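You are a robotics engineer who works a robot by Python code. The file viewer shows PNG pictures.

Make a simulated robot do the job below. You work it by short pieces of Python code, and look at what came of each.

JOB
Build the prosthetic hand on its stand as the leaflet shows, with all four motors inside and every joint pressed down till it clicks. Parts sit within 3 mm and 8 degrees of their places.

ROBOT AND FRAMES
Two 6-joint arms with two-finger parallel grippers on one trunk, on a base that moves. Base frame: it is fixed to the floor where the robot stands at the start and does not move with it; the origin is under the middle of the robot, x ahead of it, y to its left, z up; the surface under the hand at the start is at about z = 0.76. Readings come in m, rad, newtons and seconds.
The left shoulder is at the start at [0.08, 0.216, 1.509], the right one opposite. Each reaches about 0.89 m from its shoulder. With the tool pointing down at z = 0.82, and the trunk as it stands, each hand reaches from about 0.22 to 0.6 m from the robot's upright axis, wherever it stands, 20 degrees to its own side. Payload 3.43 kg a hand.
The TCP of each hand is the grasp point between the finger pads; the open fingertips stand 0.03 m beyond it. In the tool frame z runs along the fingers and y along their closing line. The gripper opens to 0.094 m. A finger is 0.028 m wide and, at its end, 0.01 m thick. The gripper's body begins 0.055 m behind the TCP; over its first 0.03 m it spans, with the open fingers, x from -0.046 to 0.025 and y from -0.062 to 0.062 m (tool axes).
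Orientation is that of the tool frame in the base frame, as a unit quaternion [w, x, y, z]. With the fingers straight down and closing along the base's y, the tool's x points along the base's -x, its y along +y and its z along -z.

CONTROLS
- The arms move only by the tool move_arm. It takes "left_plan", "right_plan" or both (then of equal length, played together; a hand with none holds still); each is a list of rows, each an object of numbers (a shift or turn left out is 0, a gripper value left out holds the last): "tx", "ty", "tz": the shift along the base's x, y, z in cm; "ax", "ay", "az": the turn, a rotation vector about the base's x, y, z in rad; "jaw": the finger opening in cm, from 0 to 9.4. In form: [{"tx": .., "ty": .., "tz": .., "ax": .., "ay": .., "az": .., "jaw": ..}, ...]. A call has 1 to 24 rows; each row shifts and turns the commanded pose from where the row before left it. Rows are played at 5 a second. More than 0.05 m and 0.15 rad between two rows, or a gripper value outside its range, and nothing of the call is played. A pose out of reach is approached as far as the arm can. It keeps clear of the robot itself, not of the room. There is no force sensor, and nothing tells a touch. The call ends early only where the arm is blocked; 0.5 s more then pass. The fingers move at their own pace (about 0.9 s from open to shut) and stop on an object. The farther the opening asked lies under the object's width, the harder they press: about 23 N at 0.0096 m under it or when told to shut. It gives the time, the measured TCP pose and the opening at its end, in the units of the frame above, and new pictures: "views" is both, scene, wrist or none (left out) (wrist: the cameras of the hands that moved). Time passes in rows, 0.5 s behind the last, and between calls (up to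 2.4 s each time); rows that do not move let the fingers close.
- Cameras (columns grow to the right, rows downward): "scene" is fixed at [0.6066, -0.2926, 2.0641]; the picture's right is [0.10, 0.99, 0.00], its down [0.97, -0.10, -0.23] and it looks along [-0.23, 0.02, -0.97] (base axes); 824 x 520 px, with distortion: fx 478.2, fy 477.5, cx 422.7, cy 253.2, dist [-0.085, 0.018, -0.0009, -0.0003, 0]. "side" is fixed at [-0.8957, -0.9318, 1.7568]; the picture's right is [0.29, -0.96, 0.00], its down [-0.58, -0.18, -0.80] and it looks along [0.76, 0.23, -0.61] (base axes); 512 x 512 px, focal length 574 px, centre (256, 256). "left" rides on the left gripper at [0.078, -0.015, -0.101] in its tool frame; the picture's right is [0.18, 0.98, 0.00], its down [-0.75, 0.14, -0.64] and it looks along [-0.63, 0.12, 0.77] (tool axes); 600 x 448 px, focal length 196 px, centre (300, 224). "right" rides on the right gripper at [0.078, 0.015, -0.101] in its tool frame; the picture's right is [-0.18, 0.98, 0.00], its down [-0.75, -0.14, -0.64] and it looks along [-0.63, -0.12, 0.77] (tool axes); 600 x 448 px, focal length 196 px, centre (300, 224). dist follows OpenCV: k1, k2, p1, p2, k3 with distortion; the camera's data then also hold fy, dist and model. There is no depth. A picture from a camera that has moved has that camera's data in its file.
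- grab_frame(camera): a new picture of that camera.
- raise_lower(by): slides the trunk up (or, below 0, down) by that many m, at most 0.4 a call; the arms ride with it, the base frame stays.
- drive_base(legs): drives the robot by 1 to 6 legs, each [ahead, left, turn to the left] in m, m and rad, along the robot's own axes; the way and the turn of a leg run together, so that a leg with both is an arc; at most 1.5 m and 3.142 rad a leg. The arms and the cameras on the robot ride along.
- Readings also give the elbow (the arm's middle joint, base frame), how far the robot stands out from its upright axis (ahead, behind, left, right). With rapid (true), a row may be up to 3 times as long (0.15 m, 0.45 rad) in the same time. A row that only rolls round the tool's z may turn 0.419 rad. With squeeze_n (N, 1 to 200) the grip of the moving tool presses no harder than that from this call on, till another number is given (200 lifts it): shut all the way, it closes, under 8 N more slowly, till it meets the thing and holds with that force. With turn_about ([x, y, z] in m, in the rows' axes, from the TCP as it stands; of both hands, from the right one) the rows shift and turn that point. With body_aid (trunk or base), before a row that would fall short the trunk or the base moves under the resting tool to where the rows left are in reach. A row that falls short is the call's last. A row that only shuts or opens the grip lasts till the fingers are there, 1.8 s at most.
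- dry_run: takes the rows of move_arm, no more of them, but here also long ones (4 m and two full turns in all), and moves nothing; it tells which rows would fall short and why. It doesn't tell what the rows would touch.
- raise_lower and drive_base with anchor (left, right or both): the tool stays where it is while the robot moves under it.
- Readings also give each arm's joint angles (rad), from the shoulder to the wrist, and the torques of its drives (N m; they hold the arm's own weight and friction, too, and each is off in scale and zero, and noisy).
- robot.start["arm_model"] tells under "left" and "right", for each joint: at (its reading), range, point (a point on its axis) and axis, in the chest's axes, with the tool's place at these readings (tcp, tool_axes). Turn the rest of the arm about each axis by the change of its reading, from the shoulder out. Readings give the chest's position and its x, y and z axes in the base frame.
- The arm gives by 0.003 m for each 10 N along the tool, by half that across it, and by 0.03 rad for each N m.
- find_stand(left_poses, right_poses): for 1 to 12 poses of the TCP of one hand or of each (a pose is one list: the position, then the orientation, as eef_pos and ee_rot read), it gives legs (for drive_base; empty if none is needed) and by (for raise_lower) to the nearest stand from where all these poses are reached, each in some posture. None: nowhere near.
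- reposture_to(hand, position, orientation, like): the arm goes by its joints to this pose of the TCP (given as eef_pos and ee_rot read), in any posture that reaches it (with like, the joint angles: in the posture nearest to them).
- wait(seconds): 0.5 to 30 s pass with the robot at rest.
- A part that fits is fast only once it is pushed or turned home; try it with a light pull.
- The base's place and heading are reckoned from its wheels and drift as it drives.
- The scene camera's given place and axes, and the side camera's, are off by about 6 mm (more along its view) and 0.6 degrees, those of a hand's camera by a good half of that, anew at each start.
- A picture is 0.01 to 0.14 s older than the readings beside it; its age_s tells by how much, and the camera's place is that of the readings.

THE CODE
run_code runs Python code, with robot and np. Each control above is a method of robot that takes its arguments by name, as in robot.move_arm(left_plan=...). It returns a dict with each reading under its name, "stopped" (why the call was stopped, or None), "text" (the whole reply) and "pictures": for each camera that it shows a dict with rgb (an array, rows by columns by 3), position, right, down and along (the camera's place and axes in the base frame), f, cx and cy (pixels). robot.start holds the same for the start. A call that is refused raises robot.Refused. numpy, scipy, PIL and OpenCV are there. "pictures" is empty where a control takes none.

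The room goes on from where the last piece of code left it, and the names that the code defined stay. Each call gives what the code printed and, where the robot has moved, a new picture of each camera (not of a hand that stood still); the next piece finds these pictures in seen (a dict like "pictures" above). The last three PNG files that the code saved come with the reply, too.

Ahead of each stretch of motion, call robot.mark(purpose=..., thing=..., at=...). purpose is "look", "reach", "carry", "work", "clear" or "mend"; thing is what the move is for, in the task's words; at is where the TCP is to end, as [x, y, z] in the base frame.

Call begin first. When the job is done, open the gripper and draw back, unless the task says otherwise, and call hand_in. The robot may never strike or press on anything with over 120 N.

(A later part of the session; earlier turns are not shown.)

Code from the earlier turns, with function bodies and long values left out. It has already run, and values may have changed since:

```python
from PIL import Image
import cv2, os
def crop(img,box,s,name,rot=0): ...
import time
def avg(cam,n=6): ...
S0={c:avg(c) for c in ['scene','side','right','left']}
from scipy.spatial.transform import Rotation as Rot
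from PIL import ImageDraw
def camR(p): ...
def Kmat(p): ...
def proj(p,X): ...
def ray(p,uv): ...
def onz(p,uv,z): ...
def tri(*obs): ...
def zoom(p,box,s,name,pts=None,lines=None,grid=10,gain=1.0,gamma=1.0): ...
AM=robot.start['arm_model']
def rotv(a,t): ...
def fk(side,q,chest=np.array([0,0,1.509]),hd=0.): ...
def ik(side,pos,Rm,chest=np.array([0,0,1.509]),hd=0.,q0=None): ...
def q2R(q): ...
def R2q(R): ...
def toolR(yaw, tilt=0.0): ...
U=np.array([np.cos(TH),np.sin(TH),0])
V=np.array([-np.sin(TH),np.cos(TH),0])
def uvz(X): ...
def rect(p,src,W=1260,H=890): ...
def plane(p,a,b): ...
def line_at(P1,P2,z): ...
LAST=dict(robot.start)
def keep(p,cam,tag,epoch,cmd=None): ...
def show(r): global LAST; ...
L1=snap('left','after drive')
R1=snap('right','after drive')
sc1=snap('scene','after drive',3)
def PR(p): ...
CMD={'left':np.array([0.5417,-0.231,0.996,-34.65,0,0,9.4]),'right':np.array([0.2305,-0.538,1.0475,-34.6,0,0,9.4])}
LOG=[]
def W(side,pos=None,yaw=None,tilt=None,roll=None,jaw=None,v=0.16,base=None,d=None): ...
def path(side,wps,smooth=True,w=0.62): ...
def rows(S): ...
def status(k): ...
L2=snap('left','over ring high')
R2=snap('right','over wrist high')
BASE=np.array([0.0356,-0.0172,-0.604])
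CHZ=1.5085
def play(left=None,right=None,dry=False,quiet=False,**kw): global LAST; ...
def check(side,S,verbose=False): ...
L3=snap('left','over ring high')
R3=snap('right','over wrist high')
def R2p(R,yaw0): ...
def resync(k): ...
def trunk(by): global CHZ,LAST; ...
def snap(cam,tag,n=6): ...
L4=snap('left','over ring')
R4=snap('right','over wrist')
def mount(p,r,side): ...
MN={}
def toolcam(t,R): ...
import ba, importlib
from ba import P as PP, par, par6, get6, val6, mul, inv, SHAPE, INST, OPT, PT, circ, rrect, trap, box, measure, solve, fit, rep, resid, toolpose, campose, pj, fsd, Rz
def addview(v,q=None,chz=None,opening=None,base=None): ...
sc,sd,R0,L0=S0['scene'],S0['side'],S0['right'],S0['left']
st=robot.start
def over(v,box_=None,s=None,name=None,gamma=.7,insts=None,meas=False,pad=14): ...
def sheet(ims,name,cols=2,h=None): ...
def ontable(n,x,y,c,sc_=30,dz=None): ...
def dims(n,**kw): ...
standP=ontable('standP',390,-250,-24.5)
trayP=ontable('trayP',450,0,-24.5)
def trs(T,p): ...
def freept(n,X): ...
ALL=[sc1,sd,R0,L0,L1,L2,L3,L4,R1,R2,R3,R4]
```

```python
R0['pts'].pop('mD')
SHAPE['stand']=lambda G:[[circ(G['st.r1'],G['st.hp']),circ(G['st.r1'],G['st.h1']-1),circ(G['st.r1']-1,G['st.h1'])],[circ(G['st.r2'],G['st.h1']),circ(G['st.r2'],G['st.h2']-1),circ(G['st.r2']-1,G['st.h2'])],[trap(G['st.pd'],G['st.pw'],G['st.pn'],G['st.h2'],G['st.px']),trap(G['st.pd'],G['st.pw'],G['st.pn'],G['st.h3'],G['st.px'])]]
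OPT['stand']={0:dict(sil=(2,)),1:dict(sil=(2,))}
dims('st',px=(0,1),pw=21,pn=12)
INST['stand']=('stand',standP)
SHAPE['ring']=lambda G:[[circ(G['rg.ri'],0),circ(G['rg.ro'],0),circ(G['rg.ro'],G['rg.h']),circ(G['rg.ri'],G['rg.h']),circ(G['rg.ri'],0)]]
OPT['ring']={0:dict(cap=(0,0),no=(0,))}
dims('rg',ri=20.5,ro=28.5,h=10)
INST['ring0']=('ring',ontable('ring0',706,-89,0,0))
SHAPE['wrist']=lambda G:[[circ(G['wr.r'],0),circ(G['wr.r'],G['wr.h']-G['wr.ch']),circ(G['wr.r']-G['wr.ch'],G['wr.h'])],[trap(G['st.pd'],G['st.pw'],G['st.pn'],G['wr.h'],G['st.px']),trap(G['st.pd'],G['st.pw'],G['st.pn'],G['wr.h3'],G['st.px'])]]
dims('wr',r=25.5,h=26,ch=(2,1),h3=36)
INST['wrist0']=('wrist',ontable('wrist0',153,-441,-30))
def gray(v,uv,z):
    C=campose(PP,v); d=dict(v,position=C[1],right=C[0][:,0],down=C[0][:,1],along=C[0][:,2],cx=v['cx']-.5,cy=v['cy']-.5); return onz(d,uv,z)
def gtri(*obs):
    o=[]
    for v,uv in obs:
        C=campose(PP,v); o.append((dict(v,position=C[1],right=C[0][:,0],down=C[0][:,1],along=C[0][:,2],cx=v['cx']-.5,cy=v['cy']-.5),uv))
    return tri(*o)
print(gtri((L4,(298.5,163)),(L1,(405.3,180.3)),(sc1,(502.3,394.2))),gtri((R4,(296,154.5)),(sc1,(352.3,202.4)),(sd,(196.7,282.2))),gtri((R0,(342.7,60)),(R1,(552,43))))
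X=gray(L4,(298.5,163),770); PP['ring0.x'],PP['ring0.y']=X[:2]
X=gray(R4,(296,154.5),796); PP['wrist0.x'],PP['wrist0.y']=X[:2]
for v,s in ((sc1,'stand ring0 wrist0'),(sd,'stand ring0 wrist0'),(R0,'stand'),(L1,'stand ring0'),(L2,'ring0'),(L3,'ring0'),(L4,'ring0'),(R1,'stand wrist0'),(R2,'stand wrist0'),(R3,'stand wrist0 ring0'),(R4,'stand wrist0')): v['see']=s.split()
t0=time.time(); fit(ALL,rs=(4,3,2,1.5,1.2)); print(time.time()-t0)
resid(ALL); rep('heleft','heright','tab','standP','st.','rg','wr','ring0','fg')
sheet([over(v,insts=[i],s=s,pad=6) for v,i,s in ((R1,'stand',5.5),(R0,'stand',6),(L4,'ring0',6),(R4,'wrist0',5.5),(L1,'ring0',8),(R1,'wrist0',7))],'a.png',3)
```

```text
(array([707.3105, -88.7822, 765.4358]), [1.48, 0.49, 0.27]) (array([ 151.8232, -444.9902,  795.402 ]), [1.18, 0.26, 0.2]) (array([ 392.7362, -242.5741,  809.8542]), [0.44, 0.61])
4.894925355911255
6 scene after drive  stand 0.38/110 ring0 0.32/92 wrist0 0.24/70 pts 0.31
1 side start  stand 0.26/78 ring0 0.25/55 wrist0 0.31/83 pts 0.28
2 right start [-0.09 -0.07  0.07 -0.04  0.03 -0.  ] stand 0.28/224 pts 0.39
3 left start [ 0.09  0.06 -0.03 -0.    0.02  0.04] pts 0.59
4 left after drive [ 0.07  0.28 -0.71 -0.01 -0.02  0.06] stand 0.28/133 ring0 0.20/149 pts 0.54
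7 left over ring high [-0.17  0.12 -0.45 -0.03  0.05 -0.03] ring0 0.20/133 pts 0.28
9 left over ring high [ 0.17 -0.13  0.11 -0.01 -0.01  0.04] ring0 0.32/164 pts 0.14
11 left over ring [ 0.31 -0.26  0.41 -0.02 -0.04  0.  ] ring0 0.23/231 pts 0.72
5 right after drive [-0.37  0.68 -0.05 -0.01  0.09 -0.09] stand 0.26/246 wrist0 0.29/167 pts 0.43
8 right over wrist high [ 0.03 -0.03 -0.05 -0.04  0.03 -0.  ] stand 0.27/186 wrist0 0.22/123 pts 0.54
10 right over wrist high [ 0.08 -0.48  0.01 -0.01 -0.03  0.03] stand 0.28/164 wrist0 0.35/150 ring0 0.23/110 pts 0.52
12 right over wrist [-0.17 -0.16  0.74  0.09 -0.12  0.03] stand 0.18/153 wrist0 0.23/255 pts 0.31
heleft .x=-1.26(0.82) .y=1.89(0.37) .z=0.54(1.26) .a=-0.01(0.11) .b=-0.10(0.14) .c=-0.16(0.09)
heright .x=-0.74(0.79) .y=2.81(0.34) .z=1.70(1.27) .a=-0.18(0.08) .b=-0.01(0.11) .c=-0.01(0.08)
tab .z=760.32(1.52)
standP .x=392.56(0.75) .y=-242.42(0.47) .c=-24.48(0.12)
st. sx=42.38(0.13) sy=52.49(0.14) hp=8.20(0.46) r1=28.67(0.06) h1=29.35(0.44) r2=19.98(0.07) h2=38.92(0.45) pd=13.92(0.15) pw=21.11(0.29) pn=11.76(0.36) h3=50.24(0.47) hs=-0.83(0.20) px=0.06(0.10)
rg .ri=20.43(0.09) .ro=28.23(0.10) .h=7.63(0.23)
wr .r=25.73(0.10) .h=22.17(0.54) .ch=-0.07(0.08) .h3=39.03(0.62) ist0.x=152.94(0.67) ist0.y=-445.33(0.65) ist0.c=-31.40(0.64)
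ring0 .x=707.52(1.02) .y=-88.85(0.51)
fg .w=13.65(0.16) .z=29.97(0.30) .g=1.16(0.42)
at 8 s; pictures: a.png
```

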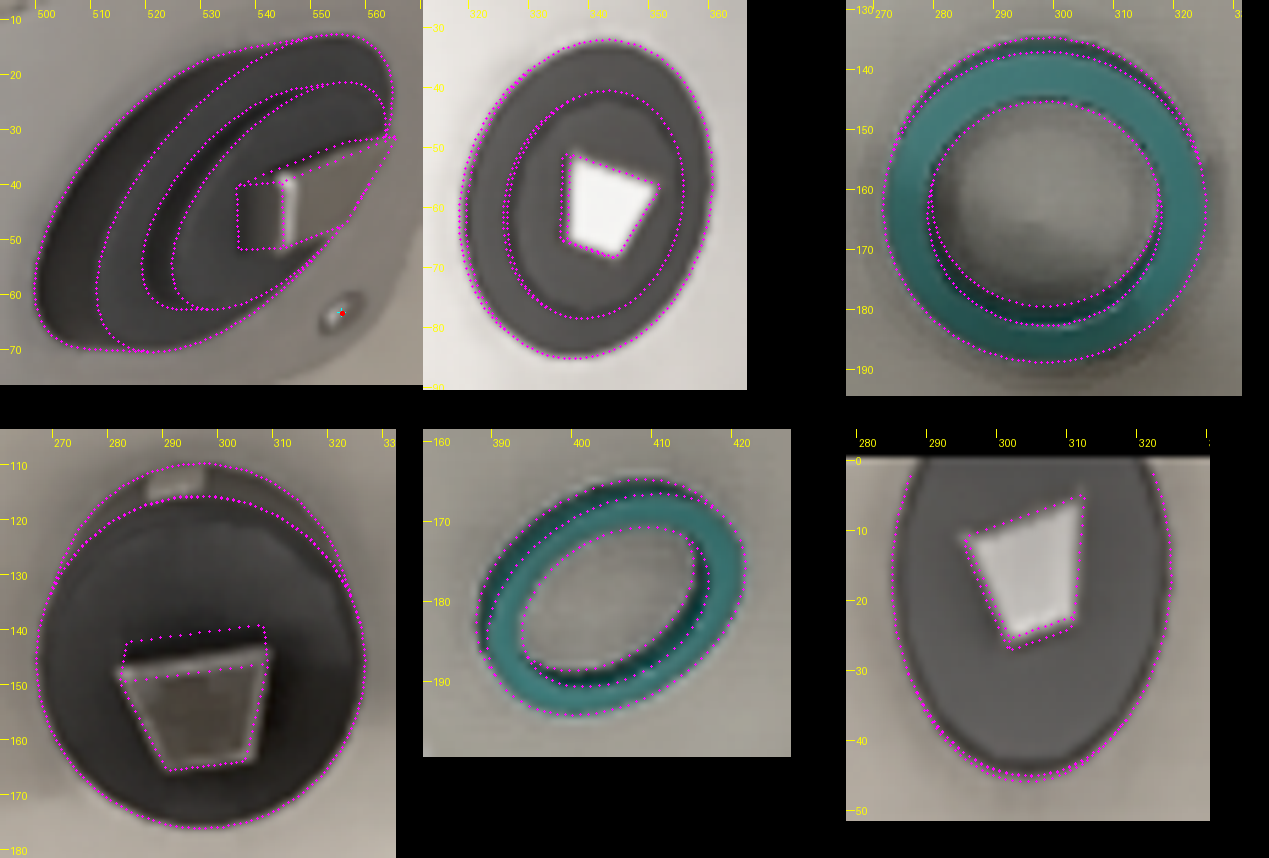

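```python
def look(cam,tag,see=(),occ=(),n=6):
    v=addview(snap(cam,tag,n)); v['see']=list(see); v['occ']=list(occ); ALL.append(v); return v
def actual(v):
    R,t=toolpose(PP,v); return np.r_[t/1000,R2p(R,v['cmd'][3])]
def tocmd(v,pose):
    # command that gives the wanted true pose, from the offset seen in view v
    return np.array(pose,float)+(v['cmd'][:6]-actual(v))
def WP(side,pose,jaw=None,v=.16,dz=0):
    return W(side,np.array(pose[:3])+[0,0,dz],pose[3],pose[4],pose[5],jaw,v)
print(actual(L4),L4['cmd'], fsd(lambda G:toolpose(G,L4)[1][2]+G['fg.z']*-1-G['tab.z']))
robot.mark(purpose='reach',thing='ring',at=[0.7075,-0.0889,0.793])
g=tocmd(L4,[PP['ring0.x']/1000,PP['ring0.y']/1000,PP['tab.z']/1000+.0328,-8,0,0])
play(left=path('left',[WP('left',g,7.2,.1,dz=.025),WP('left',g,7.0,.05)]))
L5=look('left','at ring',['ring0']); fit([L5],free=lambda k:k.startswith('v'),rs=(3,2)); fit(ALL,rs=(1.5,))
resid([L5]); T=mul(inv(toolpose(PP,L5)),INST['ring0'][1](PP)); print('ring in tool',T[1]); rep('tab','rg')
over(L5,(210,130,390,260),6,'a.png')
```

```text
[ 0.7001 -0.0897  0.8646 -8.2167 -0.0866  0.0937] [ 0.7   -0.09   0.865 -8.     0.     0.     7.8  ] (array([74.2761]), array([1.5279]))
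left t 10.2 cmd [ 0.7074 -0.0891  0.7936 -7.7833  0.0866 -0.0937  7.    ] err mm [0.7 0.5 1.7] rot [-0.002 -0.002  0.002] open 0.0698 
   q [0.202, 0.504, 0.0, 1.038, -0.002, -1.541, 0.267] tq [0.47, 14.29, -0.15, 5.95, 0.03, -0.06, 0.14] chest z 1.3443
13 left at ring [ 0.75  0.1   0.58 -0.   -0.04  0.  ] ring0 0.24/290
ring in tool [ 0.1722  0.4057 33.7134]
tab .z=760.04(1.47)
rg .ri=20.51(0.07) .ro=28.05(0.09) .h=8.16(0.16)
at 10 s; pictures: scene, left, side, a.png
```

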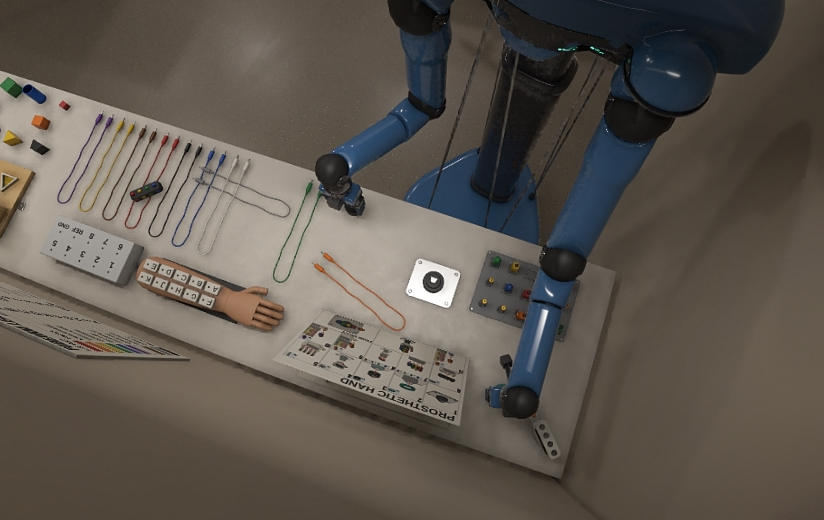

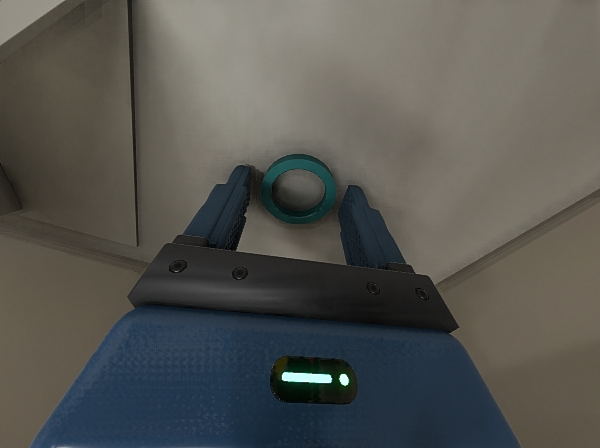

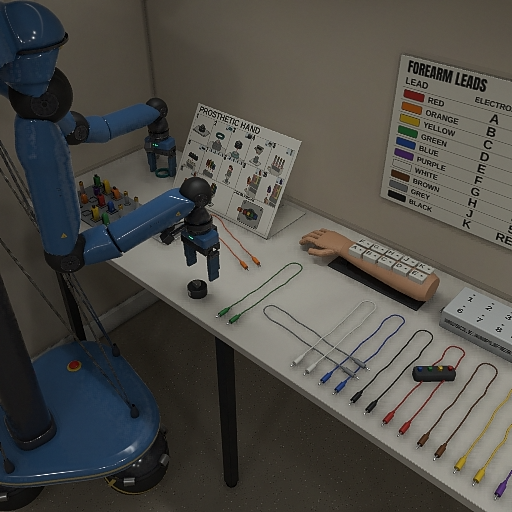

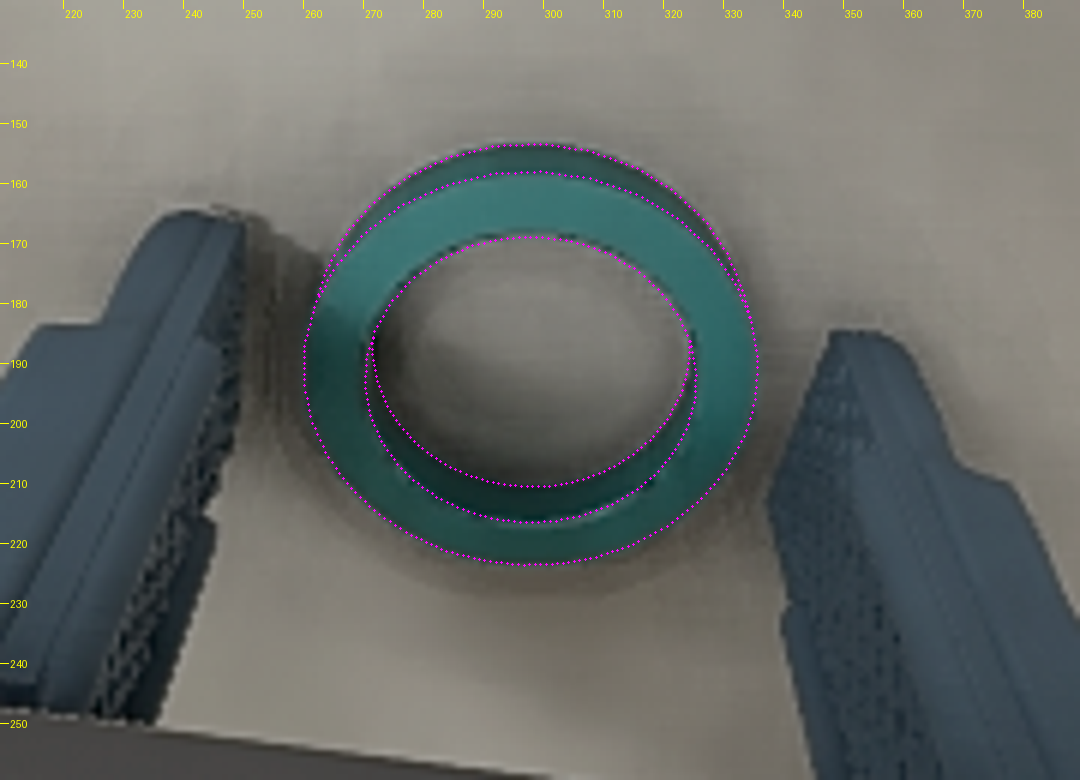

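```python
def T3(u,v,z): return U*u+V*v+np.array([0,0,z])
def grip(side,jaw,d=(0,0,0),**kw):
    S=[CMD[side].copy()]
    if np.any(d): p=S[-1].copy(); p[:3]+=d; S.append(p)
    p=S[-1].copy(); p[6]=jaw; S.append(p)
    return play(**{side:np.array(S)},**kw)
def held(name,shape,side,T,st=1.5,sr=(1.5,1.5,2)):
    # part fixed in the tool; T = nominal pose in tool frame
    par6(name,st,sr,reset=True)
    def pf(G,v):
        d=get6(G,name); loc=(T[0]@d[0],T[1]+d[1])
        return mul(toolpose(G,v if v['cam']==side else v['mate']),loc)
    INST[name]=(shape,pf); HELD[name]=lambda G:(T[0]@get6(G,name)[0],T[1]+get6(G,name)[1])
HELD={}
grip('left',0,d=(0,0,-.0013))
assert 0.05<LAST['left_opening']<0.06
robot.mark(purpose='carry',thing='ring',at=[0.3926,-0.2424,0.822])
hv=tocmd(L5,[0.3926,-0.2424,0.856,-60,0,0])
S=path('left',[W('left',d=[0,0,.035],v=.1),W('left',T3(.56,.19,.878),yaw=-25,v=.2),W('left',T3(.485,.01,.878),yaw=-52,v=.2),WP('left',hv,v=.12)])
play(left=S)
held('ringH','ring','left',(T[0],np.array([0,0,32.4])),sr=(1.5,1.5,0))
L6=look('left','ring over stand',['ringH','stand'])
fit([L6],free=lambda k:k.startswith('v') or k.startswith('ringH'),rs=(3,2,1.5)); resid([L6]); print(HELD['ringH'](PP)[1]); rep('ringH')
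over(L6,(215,95,385,250),6,'a.png')
```

```text
left t 11.4 cmd [ 0.7074 -0.0891  0.7923 -7.7833  0.0866 -0.0937  0.    ] err mm [1.1 0.4 0.1] rot [-0.002 -0.     0.002] open 0.0549 
   q [0.204, 0.508, 0.0, 1.028, -0.002, -1.534, 0.265] tq [0.46, 14.53, -0.08, 5.76, -0.04, 0.09, 0.11] chest z 1.3443
left t 14.8 cmd [  0.393   -0.2421   0.8558 -60.0497  -0.0421   0.0017   0.    ] err mm [-0.4  2.   1.4] rot [ 0.    -0.003  0.005] open 0.0549 
   q [-0.527, 0.124, 0.0, 1.789, -0.003, -1.915, 0.087] tq [1.05, 8.65, -0.16, 5.85, 0.03, 0.07, 0.14] chest z 1.3443
14 left ring over stand [ 0.24 -1.58  0.25 -0.01 -0.1   0.  ] ringH 0.34/297 stand 0.42/265
[ 0.3993 -0.0867 31.5278]
ringH .x=0.40(0.19) .y=-0.09(0.07) .z=-0.87(0.31) .a=-0.40(0.37) .b=0.02(0.37)
at 15 s; pictures: scene, left, side, a.png
```

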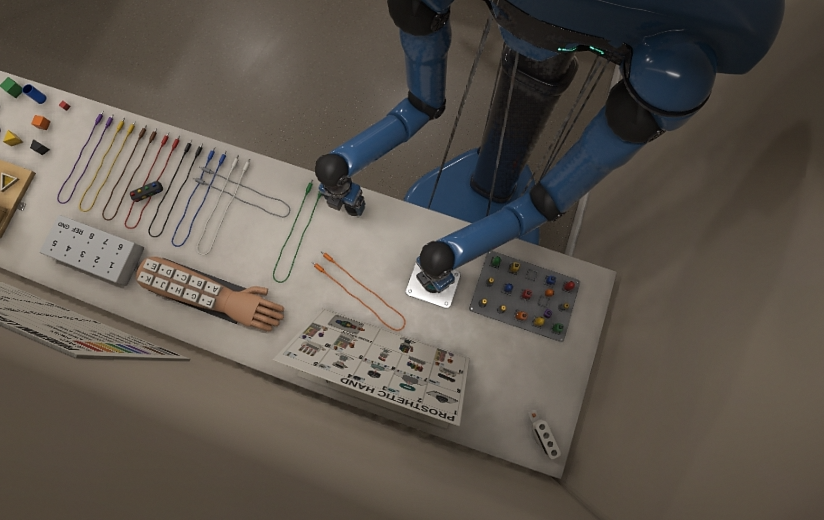

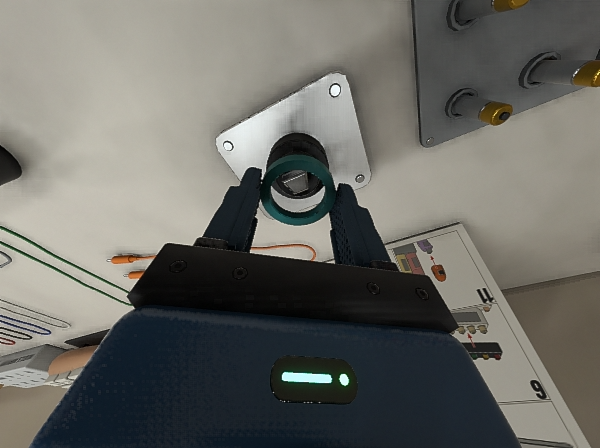

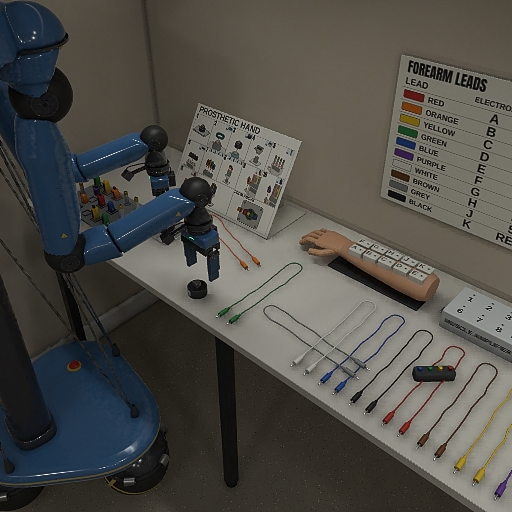

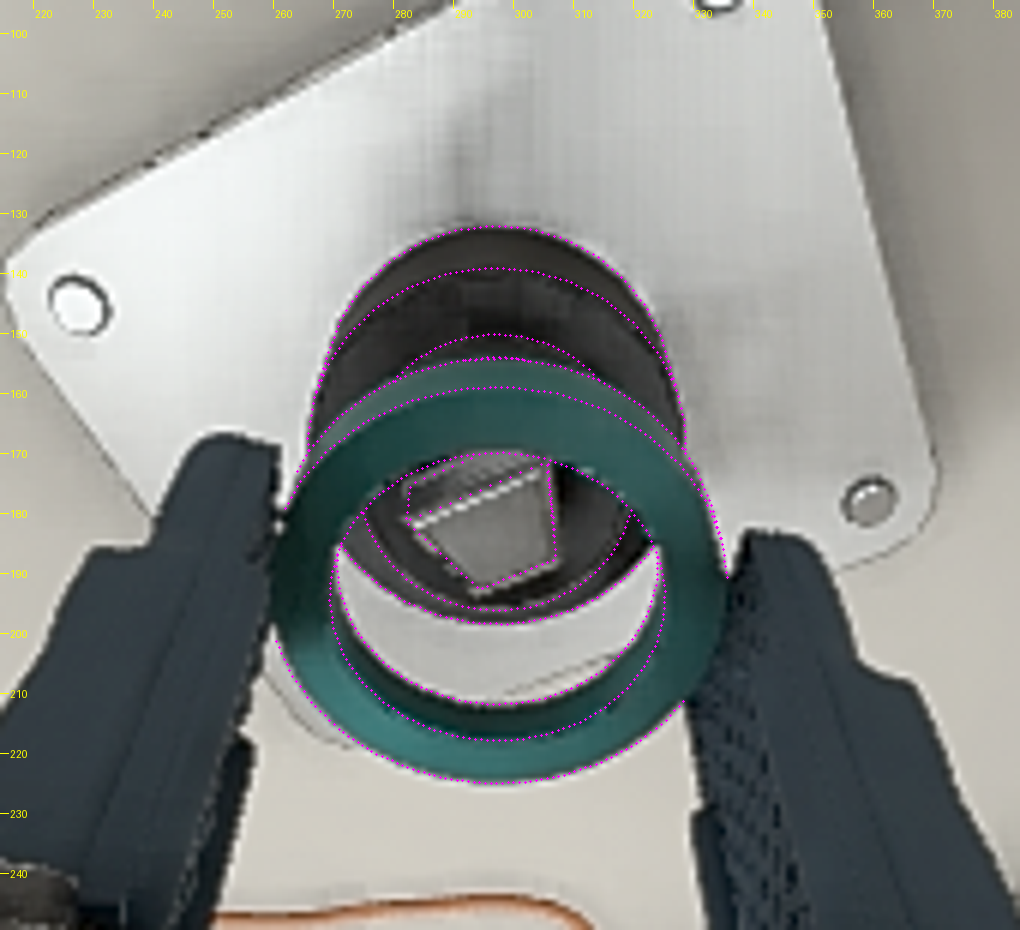

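```python
par6('ep101',1.5,(.05,.05,.1)); par6('ep100',(6,6,1.5),(0,0,.7))
for v in ALL:
    if v['cam']=='right' and v['epoch']<100: v['epoch']+=100
def look(cam,tag,see=(),occ=(),n=6):
    v=addview(snap(cam,tag,n)); v['see']=list(see); v['occ']=list(occ); ALL.append(v)
    if cam=='right': v['epoch']+=100
    return v
dims('sc',r=(3.6,.6),h=(7.3,1),r2=(2.7,.6),h2=(4.5,1))
SHAPE['screws']=lambda G:[[circ(G['sc.r'],G['sc.h'],a*G['st.sx'],b*G['st.sy'],16)] for a in (-1,1) for b in (-1,1)]
INST['screws']=('screws',standP)
def autopt(v,name,r=3.6,rng=2.5):
    # centre of a round mark by point symmetry of the edge strength in a top-down patch
    X=PT[name](PP,v); C=campose(PP,v); st_=.25; n=int((r*1.5+rng)/st_); g=np.arange(-n,n+1)*st_
    Q=np.stack(np.meshgrid(g,g),-1).reshape(-1,2); uv=pj(v,C,np.c_[Q+X[:2],np.full(len(Q),X[2])])
    c=pj(v,C,X[None])[0]
    if not(5<c[0]<594 and 5<c[1]<440): return None
    ring_=X+circ(r*1.6,0,n=8)
    if ba.occluded(C[1],np.r_[X[None],ring_]+[0,0,1],ba.scene_tris(v)).any(): return None
    im=cv2.remap(v['rgb'].astype(np.float32).mean(2),uv[:,0].reshape(2*n+1,-1).astype(np.float32),uv[:,1].reshape(2*n+1,-1).astype(np.float32),cv2.INTER_CUBIC,borderMode=cv2.BORDER_REPLICATE)
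    gy,gx=np.gradient(cv2.GaussianBlur(im,(0,0),1.2)); m=int(r*1.4/st_); a=np.arange(-m,m+1)*st_; ax,ay=np.meshgrid(a,a); rr=np.hypot(ax,ay)+1e-9; w=np.exp(-.5*((rr-r)/(.2*r))**2)
    mag=np.hypot(gx,gy)+1e-6; k=mag**.5
    f=lambda A,B:cv2.matchTemplate(A.astype(np.float32),B.astype(np.float32),cv2.TM_CCORR)
    S=f(k*(gx*gx-gy*gy)/mag**2,w*(ax*ax-ay*ay)/rr**2)+f(k*2*gx*gy/mag**2,w*2*ax*ay/rr**2)
    j,i=np.unravel_index(S.argmax(),S.shape); h=(len(S)-1)//2
    if min(i,j)==0 or max(i,j)==len(S)-1: return None
    di=.5*(S[j,i-1]-S[j,i+1])/(S[j,i-1]-2*S[j,i]+S[j,i+1]); dj=.5*(S[j-1,i]-S[j+1,i])/(S[j-1,i]-2*S[j,i]+S[j+1,i])
    return tuple(pj(v,C,(X+[(i+di-h)*st_,(j+dj-h)*st_,0])[None])[0])
def screws(v,names=('snl','snr','sfl','sfr','tfr','tfl','tnl','tnr'),rng=2.5,sig=.3):
    for n in names:
        p=autopt(v,n,3.6 if n[0]=='s' else 2.7,rng)
        if p is not None: v['pts'][n]=p+(sig if n[0]=='s' else sig*1.6,)
screws(L6); print({k:np.round(p,1) for k,p in L6['pts'].items()})
fit(ALL,rs=(1.5,1.2)); resid([L6,L5,L1,R0]); rep('heleft','ep101','tab','standP','st.','rg','ringH')
def partpose(inst,v): return INST[inst][1](PP,v)
print(fsd(lambda G:mul(inv(standP(G)),INST['ringH'][1](G,L6))[1]))
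```

```text
{'snl': array([334.7,  89.9,   0.3]), 'snr': array([227.7, 145.7,   0.3]), 'sfl': array([359.7, 178. ,   0.3]), 'tfr': array([429.3, 140.2,   0.5])}
14 left ring over stand [-0.29 -0.61  0.26  0.07 -0.04  0.02] ringH 0.30/292 stand 0.30/265 pts 0.23
13 left at ring [ 0.74  0.24  0.53 -0.01 -0.05  0.01] ring0 0.22/291
4 left after drive [-0.27  0.53 -0.76 -0.02 -0.02  0.02] stand 0.24/130 ring0 0.15/149 pts 0.49
2 right start [-0.01 -0.    0.13 -0.01  0.04  0.01] stand 0.35/219 pts 0.37
heleft .x=-2.12(0.58) .y=2.03(0.31) .z=1.22(0.86) .a=-0.03(0.09) .b=0.05(0.11) .c=-0.09(0.10)
ep101 .x=-1.24(1.00) .y=0.57(0.99) .z=0.79(0.81) .a=-0.02(0.04) .b=-0.02(0.04) .c=-0.06(0.08)
tab .z=758.84(1.04)
standP .x=392.25(0.57) .y=-241.95(0.49) .c=-24.59(0.12)
st. sx=42.44(0.12) sy=52.65(0.14) hp=8.14(0.45) r1=28.78(0.07) h1=29.28(0.43) r2=19.88(0.07) h2=38.75(0.43) pd=13.92(0.14) pw=21.32(0.26) pn=12.39(0.30) h3=50.50(0.45) hs=-0.79(0.19) px=0.29(0.09)
rg .ri=20.63(0.07) .ro=28.08(0.09) .h=8.32(0.14)
ringH .x=-0.15(0.55) .y=-0.00(0.15) .z=0.12(0.93) .a=-0.26(0.37) .b=0.24(0.39)
(array([-1.3384,  0.7815, 64.2718]), array([0.2837, 0.1739, 0.5404]))
at 15 s; pictures: none, as the robot has not moved
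```

```python
def relpose(inst,v,tf):
    def f(G):
        T=mul(inv(tf(G)),INST[inst][1](G,v)); return np.r_[T[1],np.degrees(Rot.from_matrix(T[0]).as_rotvec())]
    y,s=fsd(f); print('rel',inst,'pos',y[:3].round(2),'rot',y[3:].round(2),'sd',s.round(2)); return y
def goal(v,inst,tf,dz,rot='all'):
    # command that brings the held part onto frame tf, dz mm above it
    Tt=toolpose(PP,v); Tp=INST[inst][1](PP,v); Tg=tf(PP); pg=Tg[1]+[0,0,dz]
    if rot=='all': dR=Tg[0]@Tp[0].T
    elif rot=='yaw': dR=Rz(np.degrees(Rot.from_matrix(Tg[0]@Tp[0].T).as_rotvec()[2]))
    else: dR=np.eye(3)
    R=dR@Tt[0]; t=pg+dR@(Tt[1]-Tp[1])
    return tocmd(v,np.r_[t/1000,R2p(R,v['cmd'][3])])
def above(f,key,dx=0,dy=0):
    return lambda G,v=None:mul(f(G),(np.eye(3),np.array([dx,dy,G[key]])))
ringSeat=above(standP,'st.h1')
g=goal(L6,'ringH',ringSeat,12.5,None); print(g)
play(left=path('left',[WP('left',g,v=.04)]))
L7=look('left','ring near',['ringH','stand']); screws(L7)
loc=lambda k:k.startswith('v') or k.split('.')[0] in HELD
fit([L6,L7],free=loc,rs=(2,1.5)); fit(ALL,rs=(1.2,)); resid([L7]); print(L7['pts'].keys())
relpose('ringH',L7,ringSeat); over(L7,(235,125,365,240),7,'a.png')
```

```text
[  0.3939  -0.2433   0.8333 -60.0497  -0.0421   0.0017]
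left t 16.0 cmd [  0.3939  -0.2433   0.8333 -60.0497  -0.0421   0.0017   0.    ] err mm [-1.   2.8  1.3] rot [ 0.001 -0.001  0.005] open 0.0549 
   q [-0.525, 0.119, 0.0, 1.724, -0.002, -1.843, 0.087] tq [0.76, 8.69, 0.0, 6.02, -0.03, 0.08, 0.12] chest z 1.3443
15 left ring near [-0.81  0.25 -0.03  0.04 -0.02 -0.  ] ringH 0.30/287 stand 0.29/236 pts 0.55
dict_keys(['snl', 'snr', 'sfl', 'sfr', 'tfr'])
rel ringH pos [ 0.12 -0.23 12.  ] rot [ -0.21  -0.02 -27.39] sd [0.24 0.13 0.48 0.3  0.3  0.12]
at 16 s; pictures: scene, left, side, a.png
```

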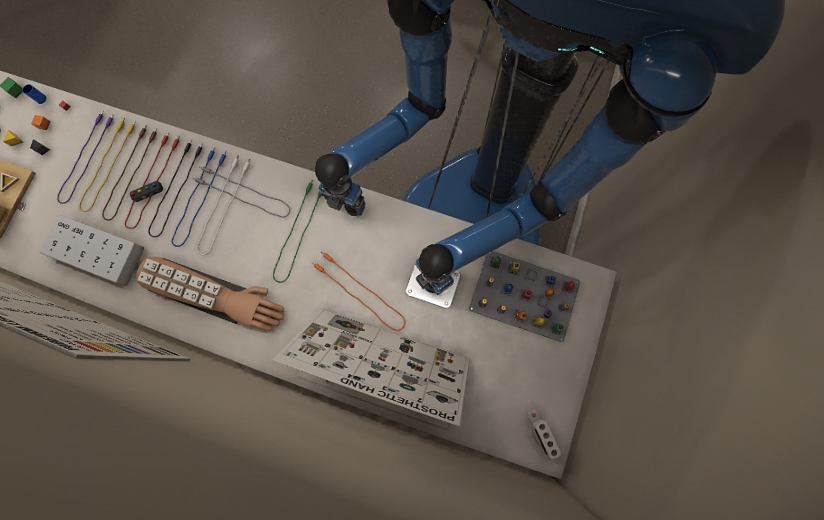

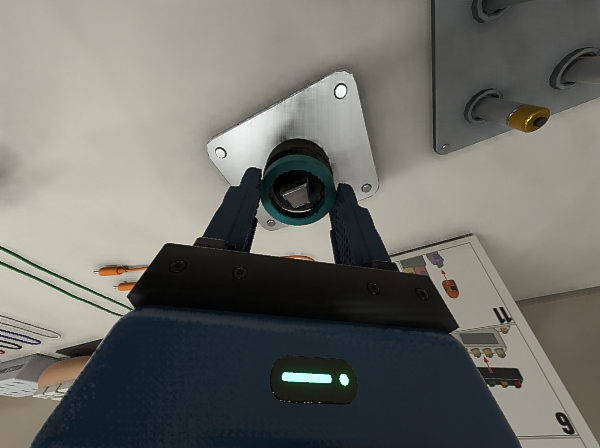

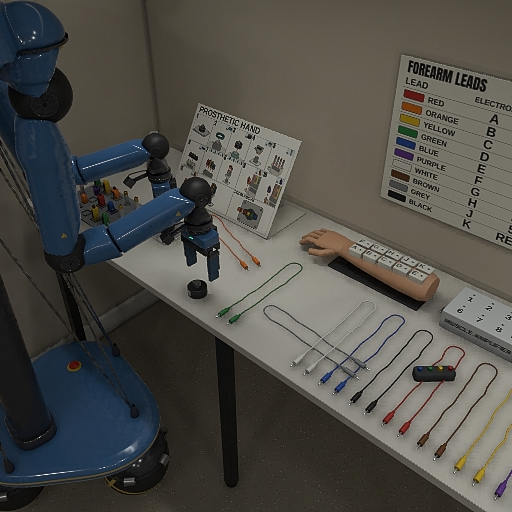

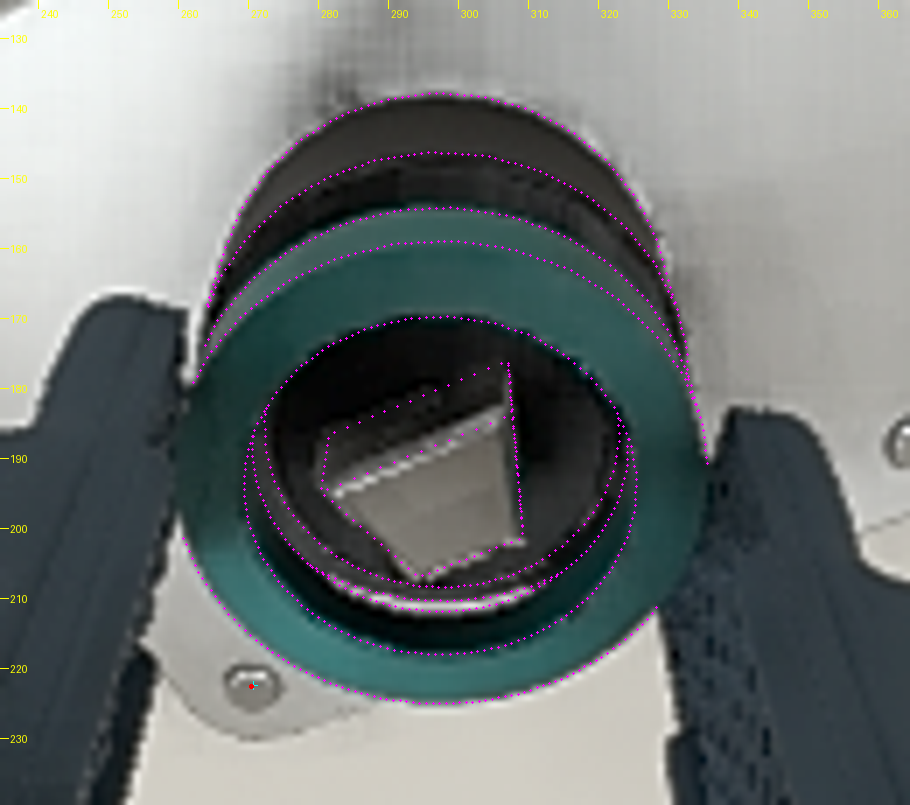

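```python
def force(side,r0,r1):
    q=np.array(r1[side+'_joint angles']); ch=np.array([BASE[0],BASE[1],CHZ]); p0,R0_,_=fk(side,q,ch,BASE[2]); J=[]
    for i in (0,1,3,4,5,6):
        d=q.copy(); d[i]+=1e-5; p,R,_=fk(side,d,ch,BASE[2]); J.append((p-p0)/1e-5)
    dt=np.delete(np.array(r1[side+'_joint torques'])-r0[side+'_joint torques'],2); w=np.array([1,1,1.5,4,4,4.])
    F=np.linalg.lstsq(np.array(J)*w[:,None],dt*w,rcond=None)[0]
    print('force by hand N',F.round(1),'fk-cmd mm',((p0-CMD[side][:3])*1000).round(1),'dtq',dt.round(2)); return F
r0=LAST
robot.mark(purpose='work',thing='ring: press onto the stand',at=[0.3926,-0.2424,0.820])
g=goal(L7,'ringH',ringSeat,-4.0,None)
play(left=path('left',[WP('left',g,v=.015)])); force('left',r0,LAST)
INST['ring1']=('ring',lambda G,v=None:mul(ringSeat(G),get6(G,'ring1'))); par6('ring1',(.6,.6,4),(1,1,0))
L8=look('left','ring pressed',['ring1','stand']); screws(L8,rng=3.5)
fit([L8],free=lambda k:k.startswith('v') or k.startswith('ring1'),rs=(3,2,1.5)); resid([L8]); rep('ring1')
print('ring in tool',mul(inv(toolpose(PP,L8)),INST['ring1'][1](PP))[1], HELD['ringH'](PP)[1])
R5=look('right','ring pressed',['ring1','stand','wrist0']); screws(R5); fit([R5],free=lambda k:k.startswith('v'))
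sheet([over(L8,(235,125,365,240),5.5),over(R5,(510,150,600,250),6)],'a.png')
```

```text
left t 17.6 cmd [  0.3939  -0.2431   0.8173 -60.0497  -0.0421   0.0017   0.    ] err mm [-1.7  1.1  4.6] rot [-0.002 -0.002  0.005] open 0.0549 
   q [-0.525, 0.117, 0.0, 1.689, -0.002, -1.805, 0.087] tq [0.36, 6.09, -0.03, 2.12, 0.18, 0.94, 0.1] chest z 1.346
force by hand N [  1.   -4.5 -13.7] fk-cmd mm [-0.1 -0.4  3.8] dtq [-0.4  -2.6  -3.9   0.21  0.86 -0.02]
16 left ring pressed [-0.98  0.78  0.12  0.12  0.04  0.05] ring1 0.41/230 stand 0.44/218 pts 0.70
ring1 .x=-1.58(0.19) .y=0.53(0.11) .z=2.28(0.36) .a=-1.54(0.48) .b=-3.59(0.45)
ring in tool [ 2.1897 -0.3683 30.6457] [-0.1878 -0.0098 32.6514]
at 18 s; pictures: scene, left, side, a.png
```

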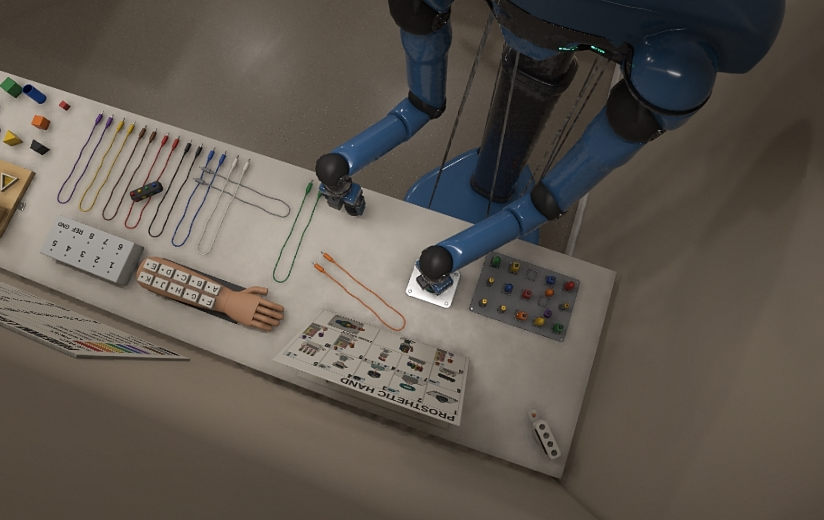

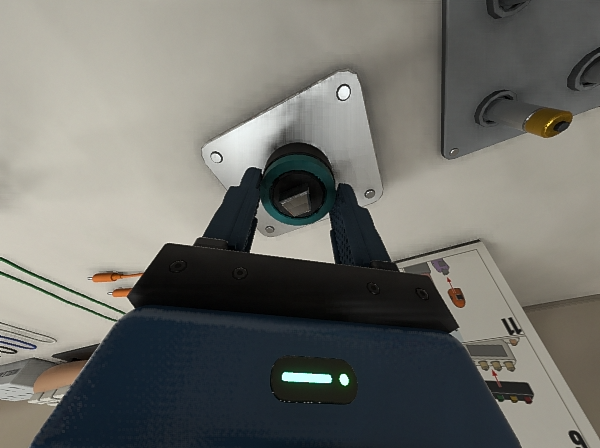

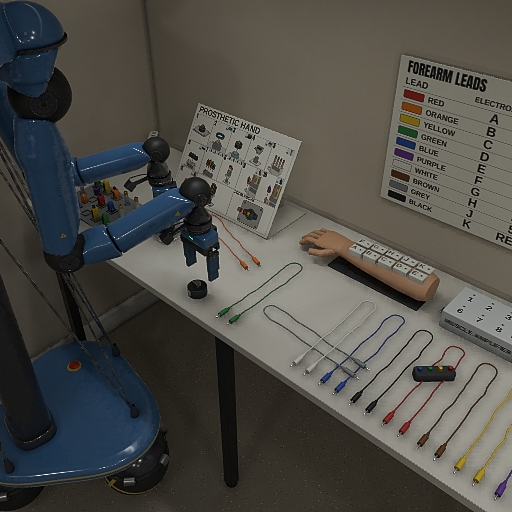

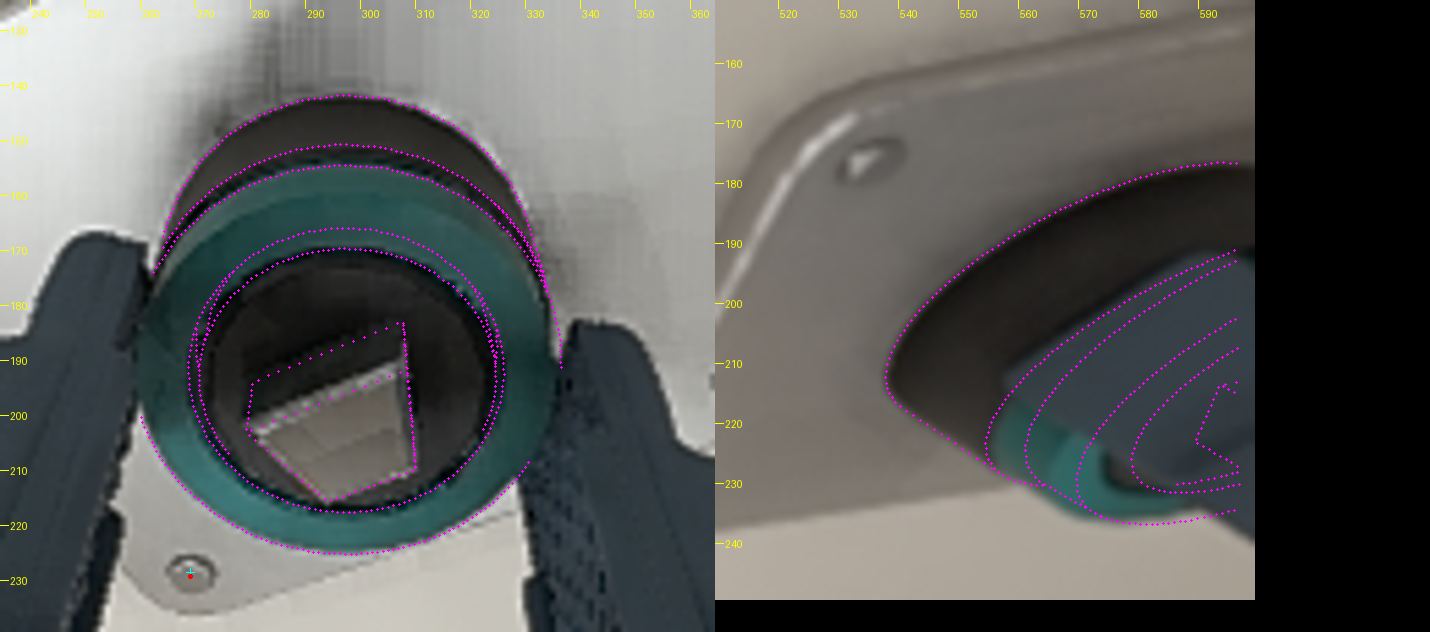

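```python
ALL.remove(R5); L8['see']=['ringH','stand']; fit([L8],free=lambda k:k.startswith('v'),rs=(2,1.5)); resid([L8]); relpose('ringH',L8,ringSeat)
robot.mark(purpose='work',thing='ring: light pull test',at=[0.3926,-0.2424,0.823])
play(left=path('left',[W('left',d=[0,0,.006],v=.015)])); force('left',r0,LAST)
L9=look('left','ring pull',['ringH','stand']); screws(L9,rng=3.5); fit([L9],free=lambda k:k.startswith('v'),rs=(2,1.5)); resid([L9]); relpose('ringH',L9,ringSeat)
```

```text
Traceback (most recent call last):
  File "code27", line 2, in <module>
    ALL.remove(R5); L8['see']=['ringH','stand']; fit([L8],free=lambda k:k.startswith('v'),rs=(2,1.5)); resid([L8]); relpose('ringH',L8,ringSeat)
    ~~~~~~~~~~^^^^
ValueError: The truth value of an array with more than one element is ambiguous. Use a.any() or a.all()
at 18 s; pictures: none, as the robot has not moved
```

```python
def drop(v): ALL[:]=[a for a in ALL if a is not v]
vonly=lambda k:k.startswith('v')
drop(R5); L8['see']=['ringH','stand']; fit([L8],free=vonly,rs=(2,1.5)); resid([L8]); relpose('ringH',L8,ringSeat)
robot.mark(purpose='work',thing='ring: light pull test',at=[0.3926,-0.2424,0.823])
play(left=path('left',[W('left',d=[0,0,.006],v=.015)])); force('left',r0,LAST)
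L9=look('left','ring pull',['ringH','stand']); screws(L9,rng=3.5); fit([L9],free=vonly,rs=(2,1.5)); resid([L9]); relpose('ringH',L9,ringSeat)
```

```text
16 left ring pressed [-1.    0.81  0.15  0.09  0.02  0.05] stand 0.41/271 ringH 0.40/248 pts 0.65
rel ringH pos [ 0.57 -0.52  0.31] rot [ -0.22  -0.01 -27.34] sd [0.08 0.06 0.18 0.09 0.1  0.08]
left t 18.6 cmd [  0.3939  -0.2431   0.8233 -60.0497  -0.0421   0.0017   0.    ] err mm [-0.6  0.9  0.1] rot [ 0.001 -0.001  0.005] open 0.0549 
   q [-0.527, 0.115, 0.0, 1.695, -0.002, -1.81, 0.087] tq [0.46, 9.63, -0.12, 5.81, -0.07, -0.02, 0.14] chest z 1.3457
force by hand N [-0.1  0.1  0.7] fk-cmd mm [-1.3  0.2 -1.1] dtq [-0.3   0.94 -0.21 -0.04 -0.1   0.02]
18 left ring pull [ 0.03 -0.06 -0.31  0.07 -0.05  0.04] ringH 0.41/246 stand 0.40/240 pts 0.54
rel ringH pos [ 0.55 -0.78  0.96] rot [ -0.17  -0.02 -27.46] sd [0.08 0.06 0.18 0.09 0.1  0.08]
at 19 s; pictures: scene, side
```

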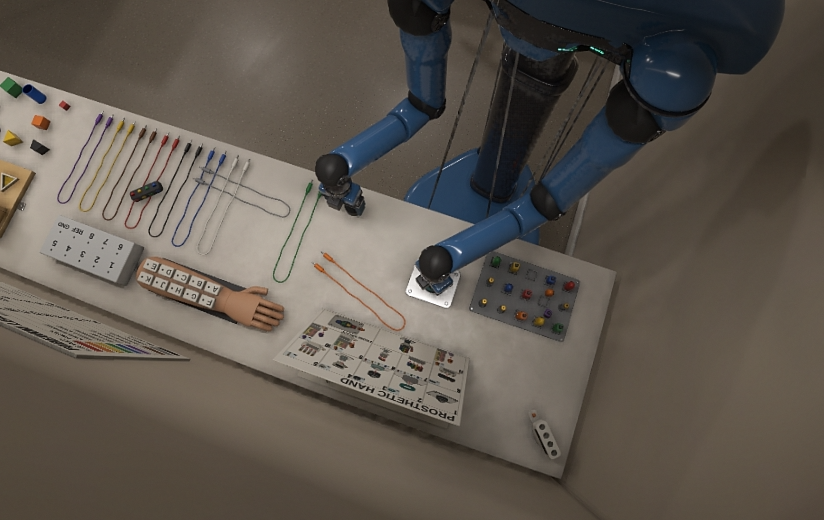

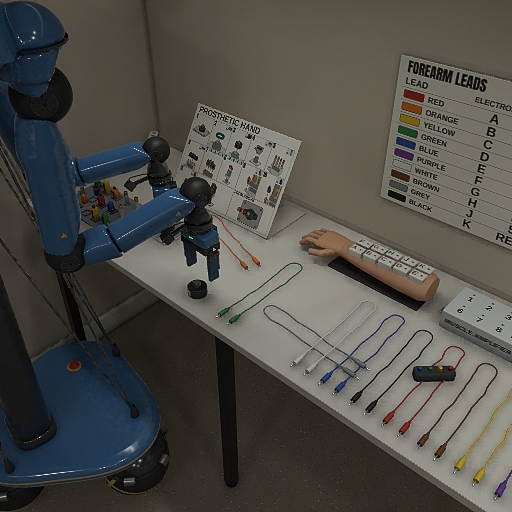

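```python
play(left=path('left',[W('left',d=[0,0,.002],v=.015)])); force('left',r0,LAST)
L10=look('left','ring pull',['ringH','stand']); screws(L10,rng=3.5); fit([L10],free=vonly,rs=(2,1.5)); resid([L10]); relpose('ringH',L10,ringSeat)
```

```text
left t 19.1 cmd [  0.3939  -0.2431   0.8253 -60.0497  -0.0421   0.0017   0.    ] err mm [ 0.3  1.8 -0.7] rot [ 0.001 -0.001  0.005] open 0.0549 
   q [-0.525, 0.113, 0.0, 1.702, -0.002, -1.817, 0.086] tq [0.46, 9.3, -0.11, 5.76, -0.07, -0.04, 0.14] chest z 1.3458
force by hand N [-0.1  0.3  0.4] fk-cmd mm [-1.2  1.8 -1.6] dtq [-0.3   0.61 -0.26 -0.04 -0.12  0.02]
19 left ring pull [-0.06 -0.34  0.52 -0.02 -0.1   0.13] ringH 0.38/255 stand 0.35/239 pts 0.95
rel ringH pos [0.07 0.39 3.22] rot [ -0.15  -0.   -27.32] sd [0.09 0.06 0.19 0.09 0.1  0.08]
at 19 s; pictures: scene, side
```

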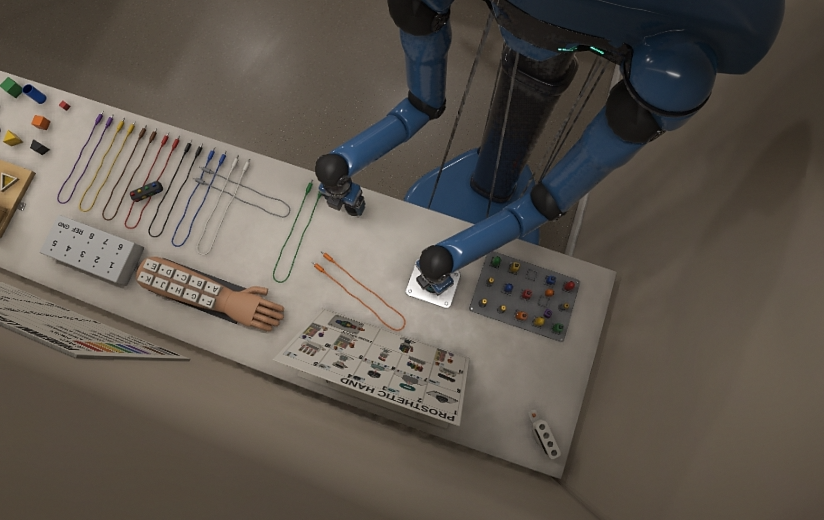

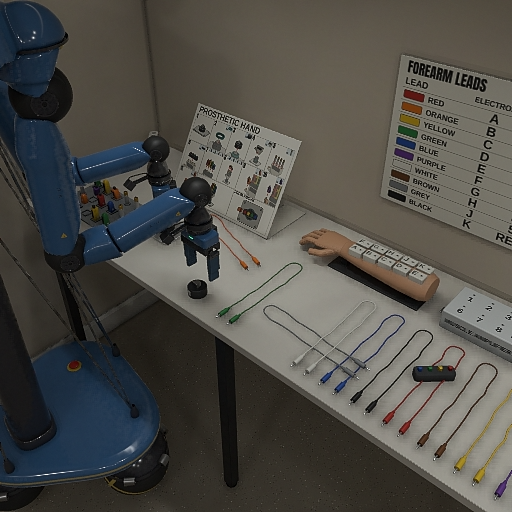

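```python
robot.mark(purpose='work',thing='ring: press firmly onto its seat',at=[0.3926,-0.2424,0.820])
play(left=path('left',[W('left',d=[0,0,-.0135],v=.02)])); force('left',r0,LAST)
L11=look('left','ring pressed hard',['ringH','stand']); screws(L11,rng=3.5); fit([L11],free=vonly,rs=(3,2,1.5)); resid([L11]); relpose('ringH',L11,ringSeat)
play(left=path('left',[W('left',d=[0,0,.0125],v=.025)])); force('left',r0,LAST)
L12=look('left','ring pull',['ringH','stand']); screws(L12,rng=3.5); fit([L12],free=vonly,rs=(2,1.5)); resid([L12]); relpose('ringH',L12,ringSeat)
```

```text
left t 20.5 cmd [  0.3939  -0.2431   0.8118 -60.0497  -0.0421   0.0017   0.    ] err mm [0.3 0.1 7.5] rot [-0.004 -0.003  0.004] open 0.0549 
   q [-0.525, 0.117, 0.0, 1.679, -0.002, -1.796, 0.084] tq [0.2, 4.29, -0.11, 0.34, -0.01, 0.88, 0.28] chest z 1.3462
force by hand N [  1.5  -4.  -18.8] fk-cmd mm [-0.1 -0.5  6.1] dtq [-0.56 -4.4  -5.68  0.02  0.8   0.16]
20 left ring pressed hard [-0.69  0.73  0.58  0.14  0.06  0.06] ringH 0.87/127 stand 0.35/275 pts 0.59
rel ringH pos [ 0.94 -0.53 -2.44] rot [ -0.17   0.11 -27.51] sd [0.08 0.05 0.17 0.09 0.1  0.08]
left t 21.6 cmd [  0.3939  -0.2431   0.8243 -60.0497  -0.0421   0.0017   0.    ] err mm [1.9 0.6 1.4] rot [ 0.    -0.003  0.005] open 0.0551 
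   q [-0.525, 0.117, 0.0, 1.698, -0.002, -1.815, 0.087] tq [0.59, 9.39, -0.11, 5.77, -0.09, 0.03, 0.11] chest z 1.3452
force by hand N [0.2 0.  0.2] fk-cmd mm [-0.4  0.1 -0.3] dtq [-0.17  0.7  -0.25 -0.06 -0.05 -0.01]
21 left ring pull [-0.43  0.27  0.16 -0.07 -0.    0.08] ringH 0.74/218 stand 0.39/227 pts 0.71
rel ringH pos [ 0.9  -0.48  3.18] rot [ -0.31  -0.07 -27.31] sd [0.09 0.06 0.19 0.09 0.1  0.08]
at 22 s; pictures: scene, side
```

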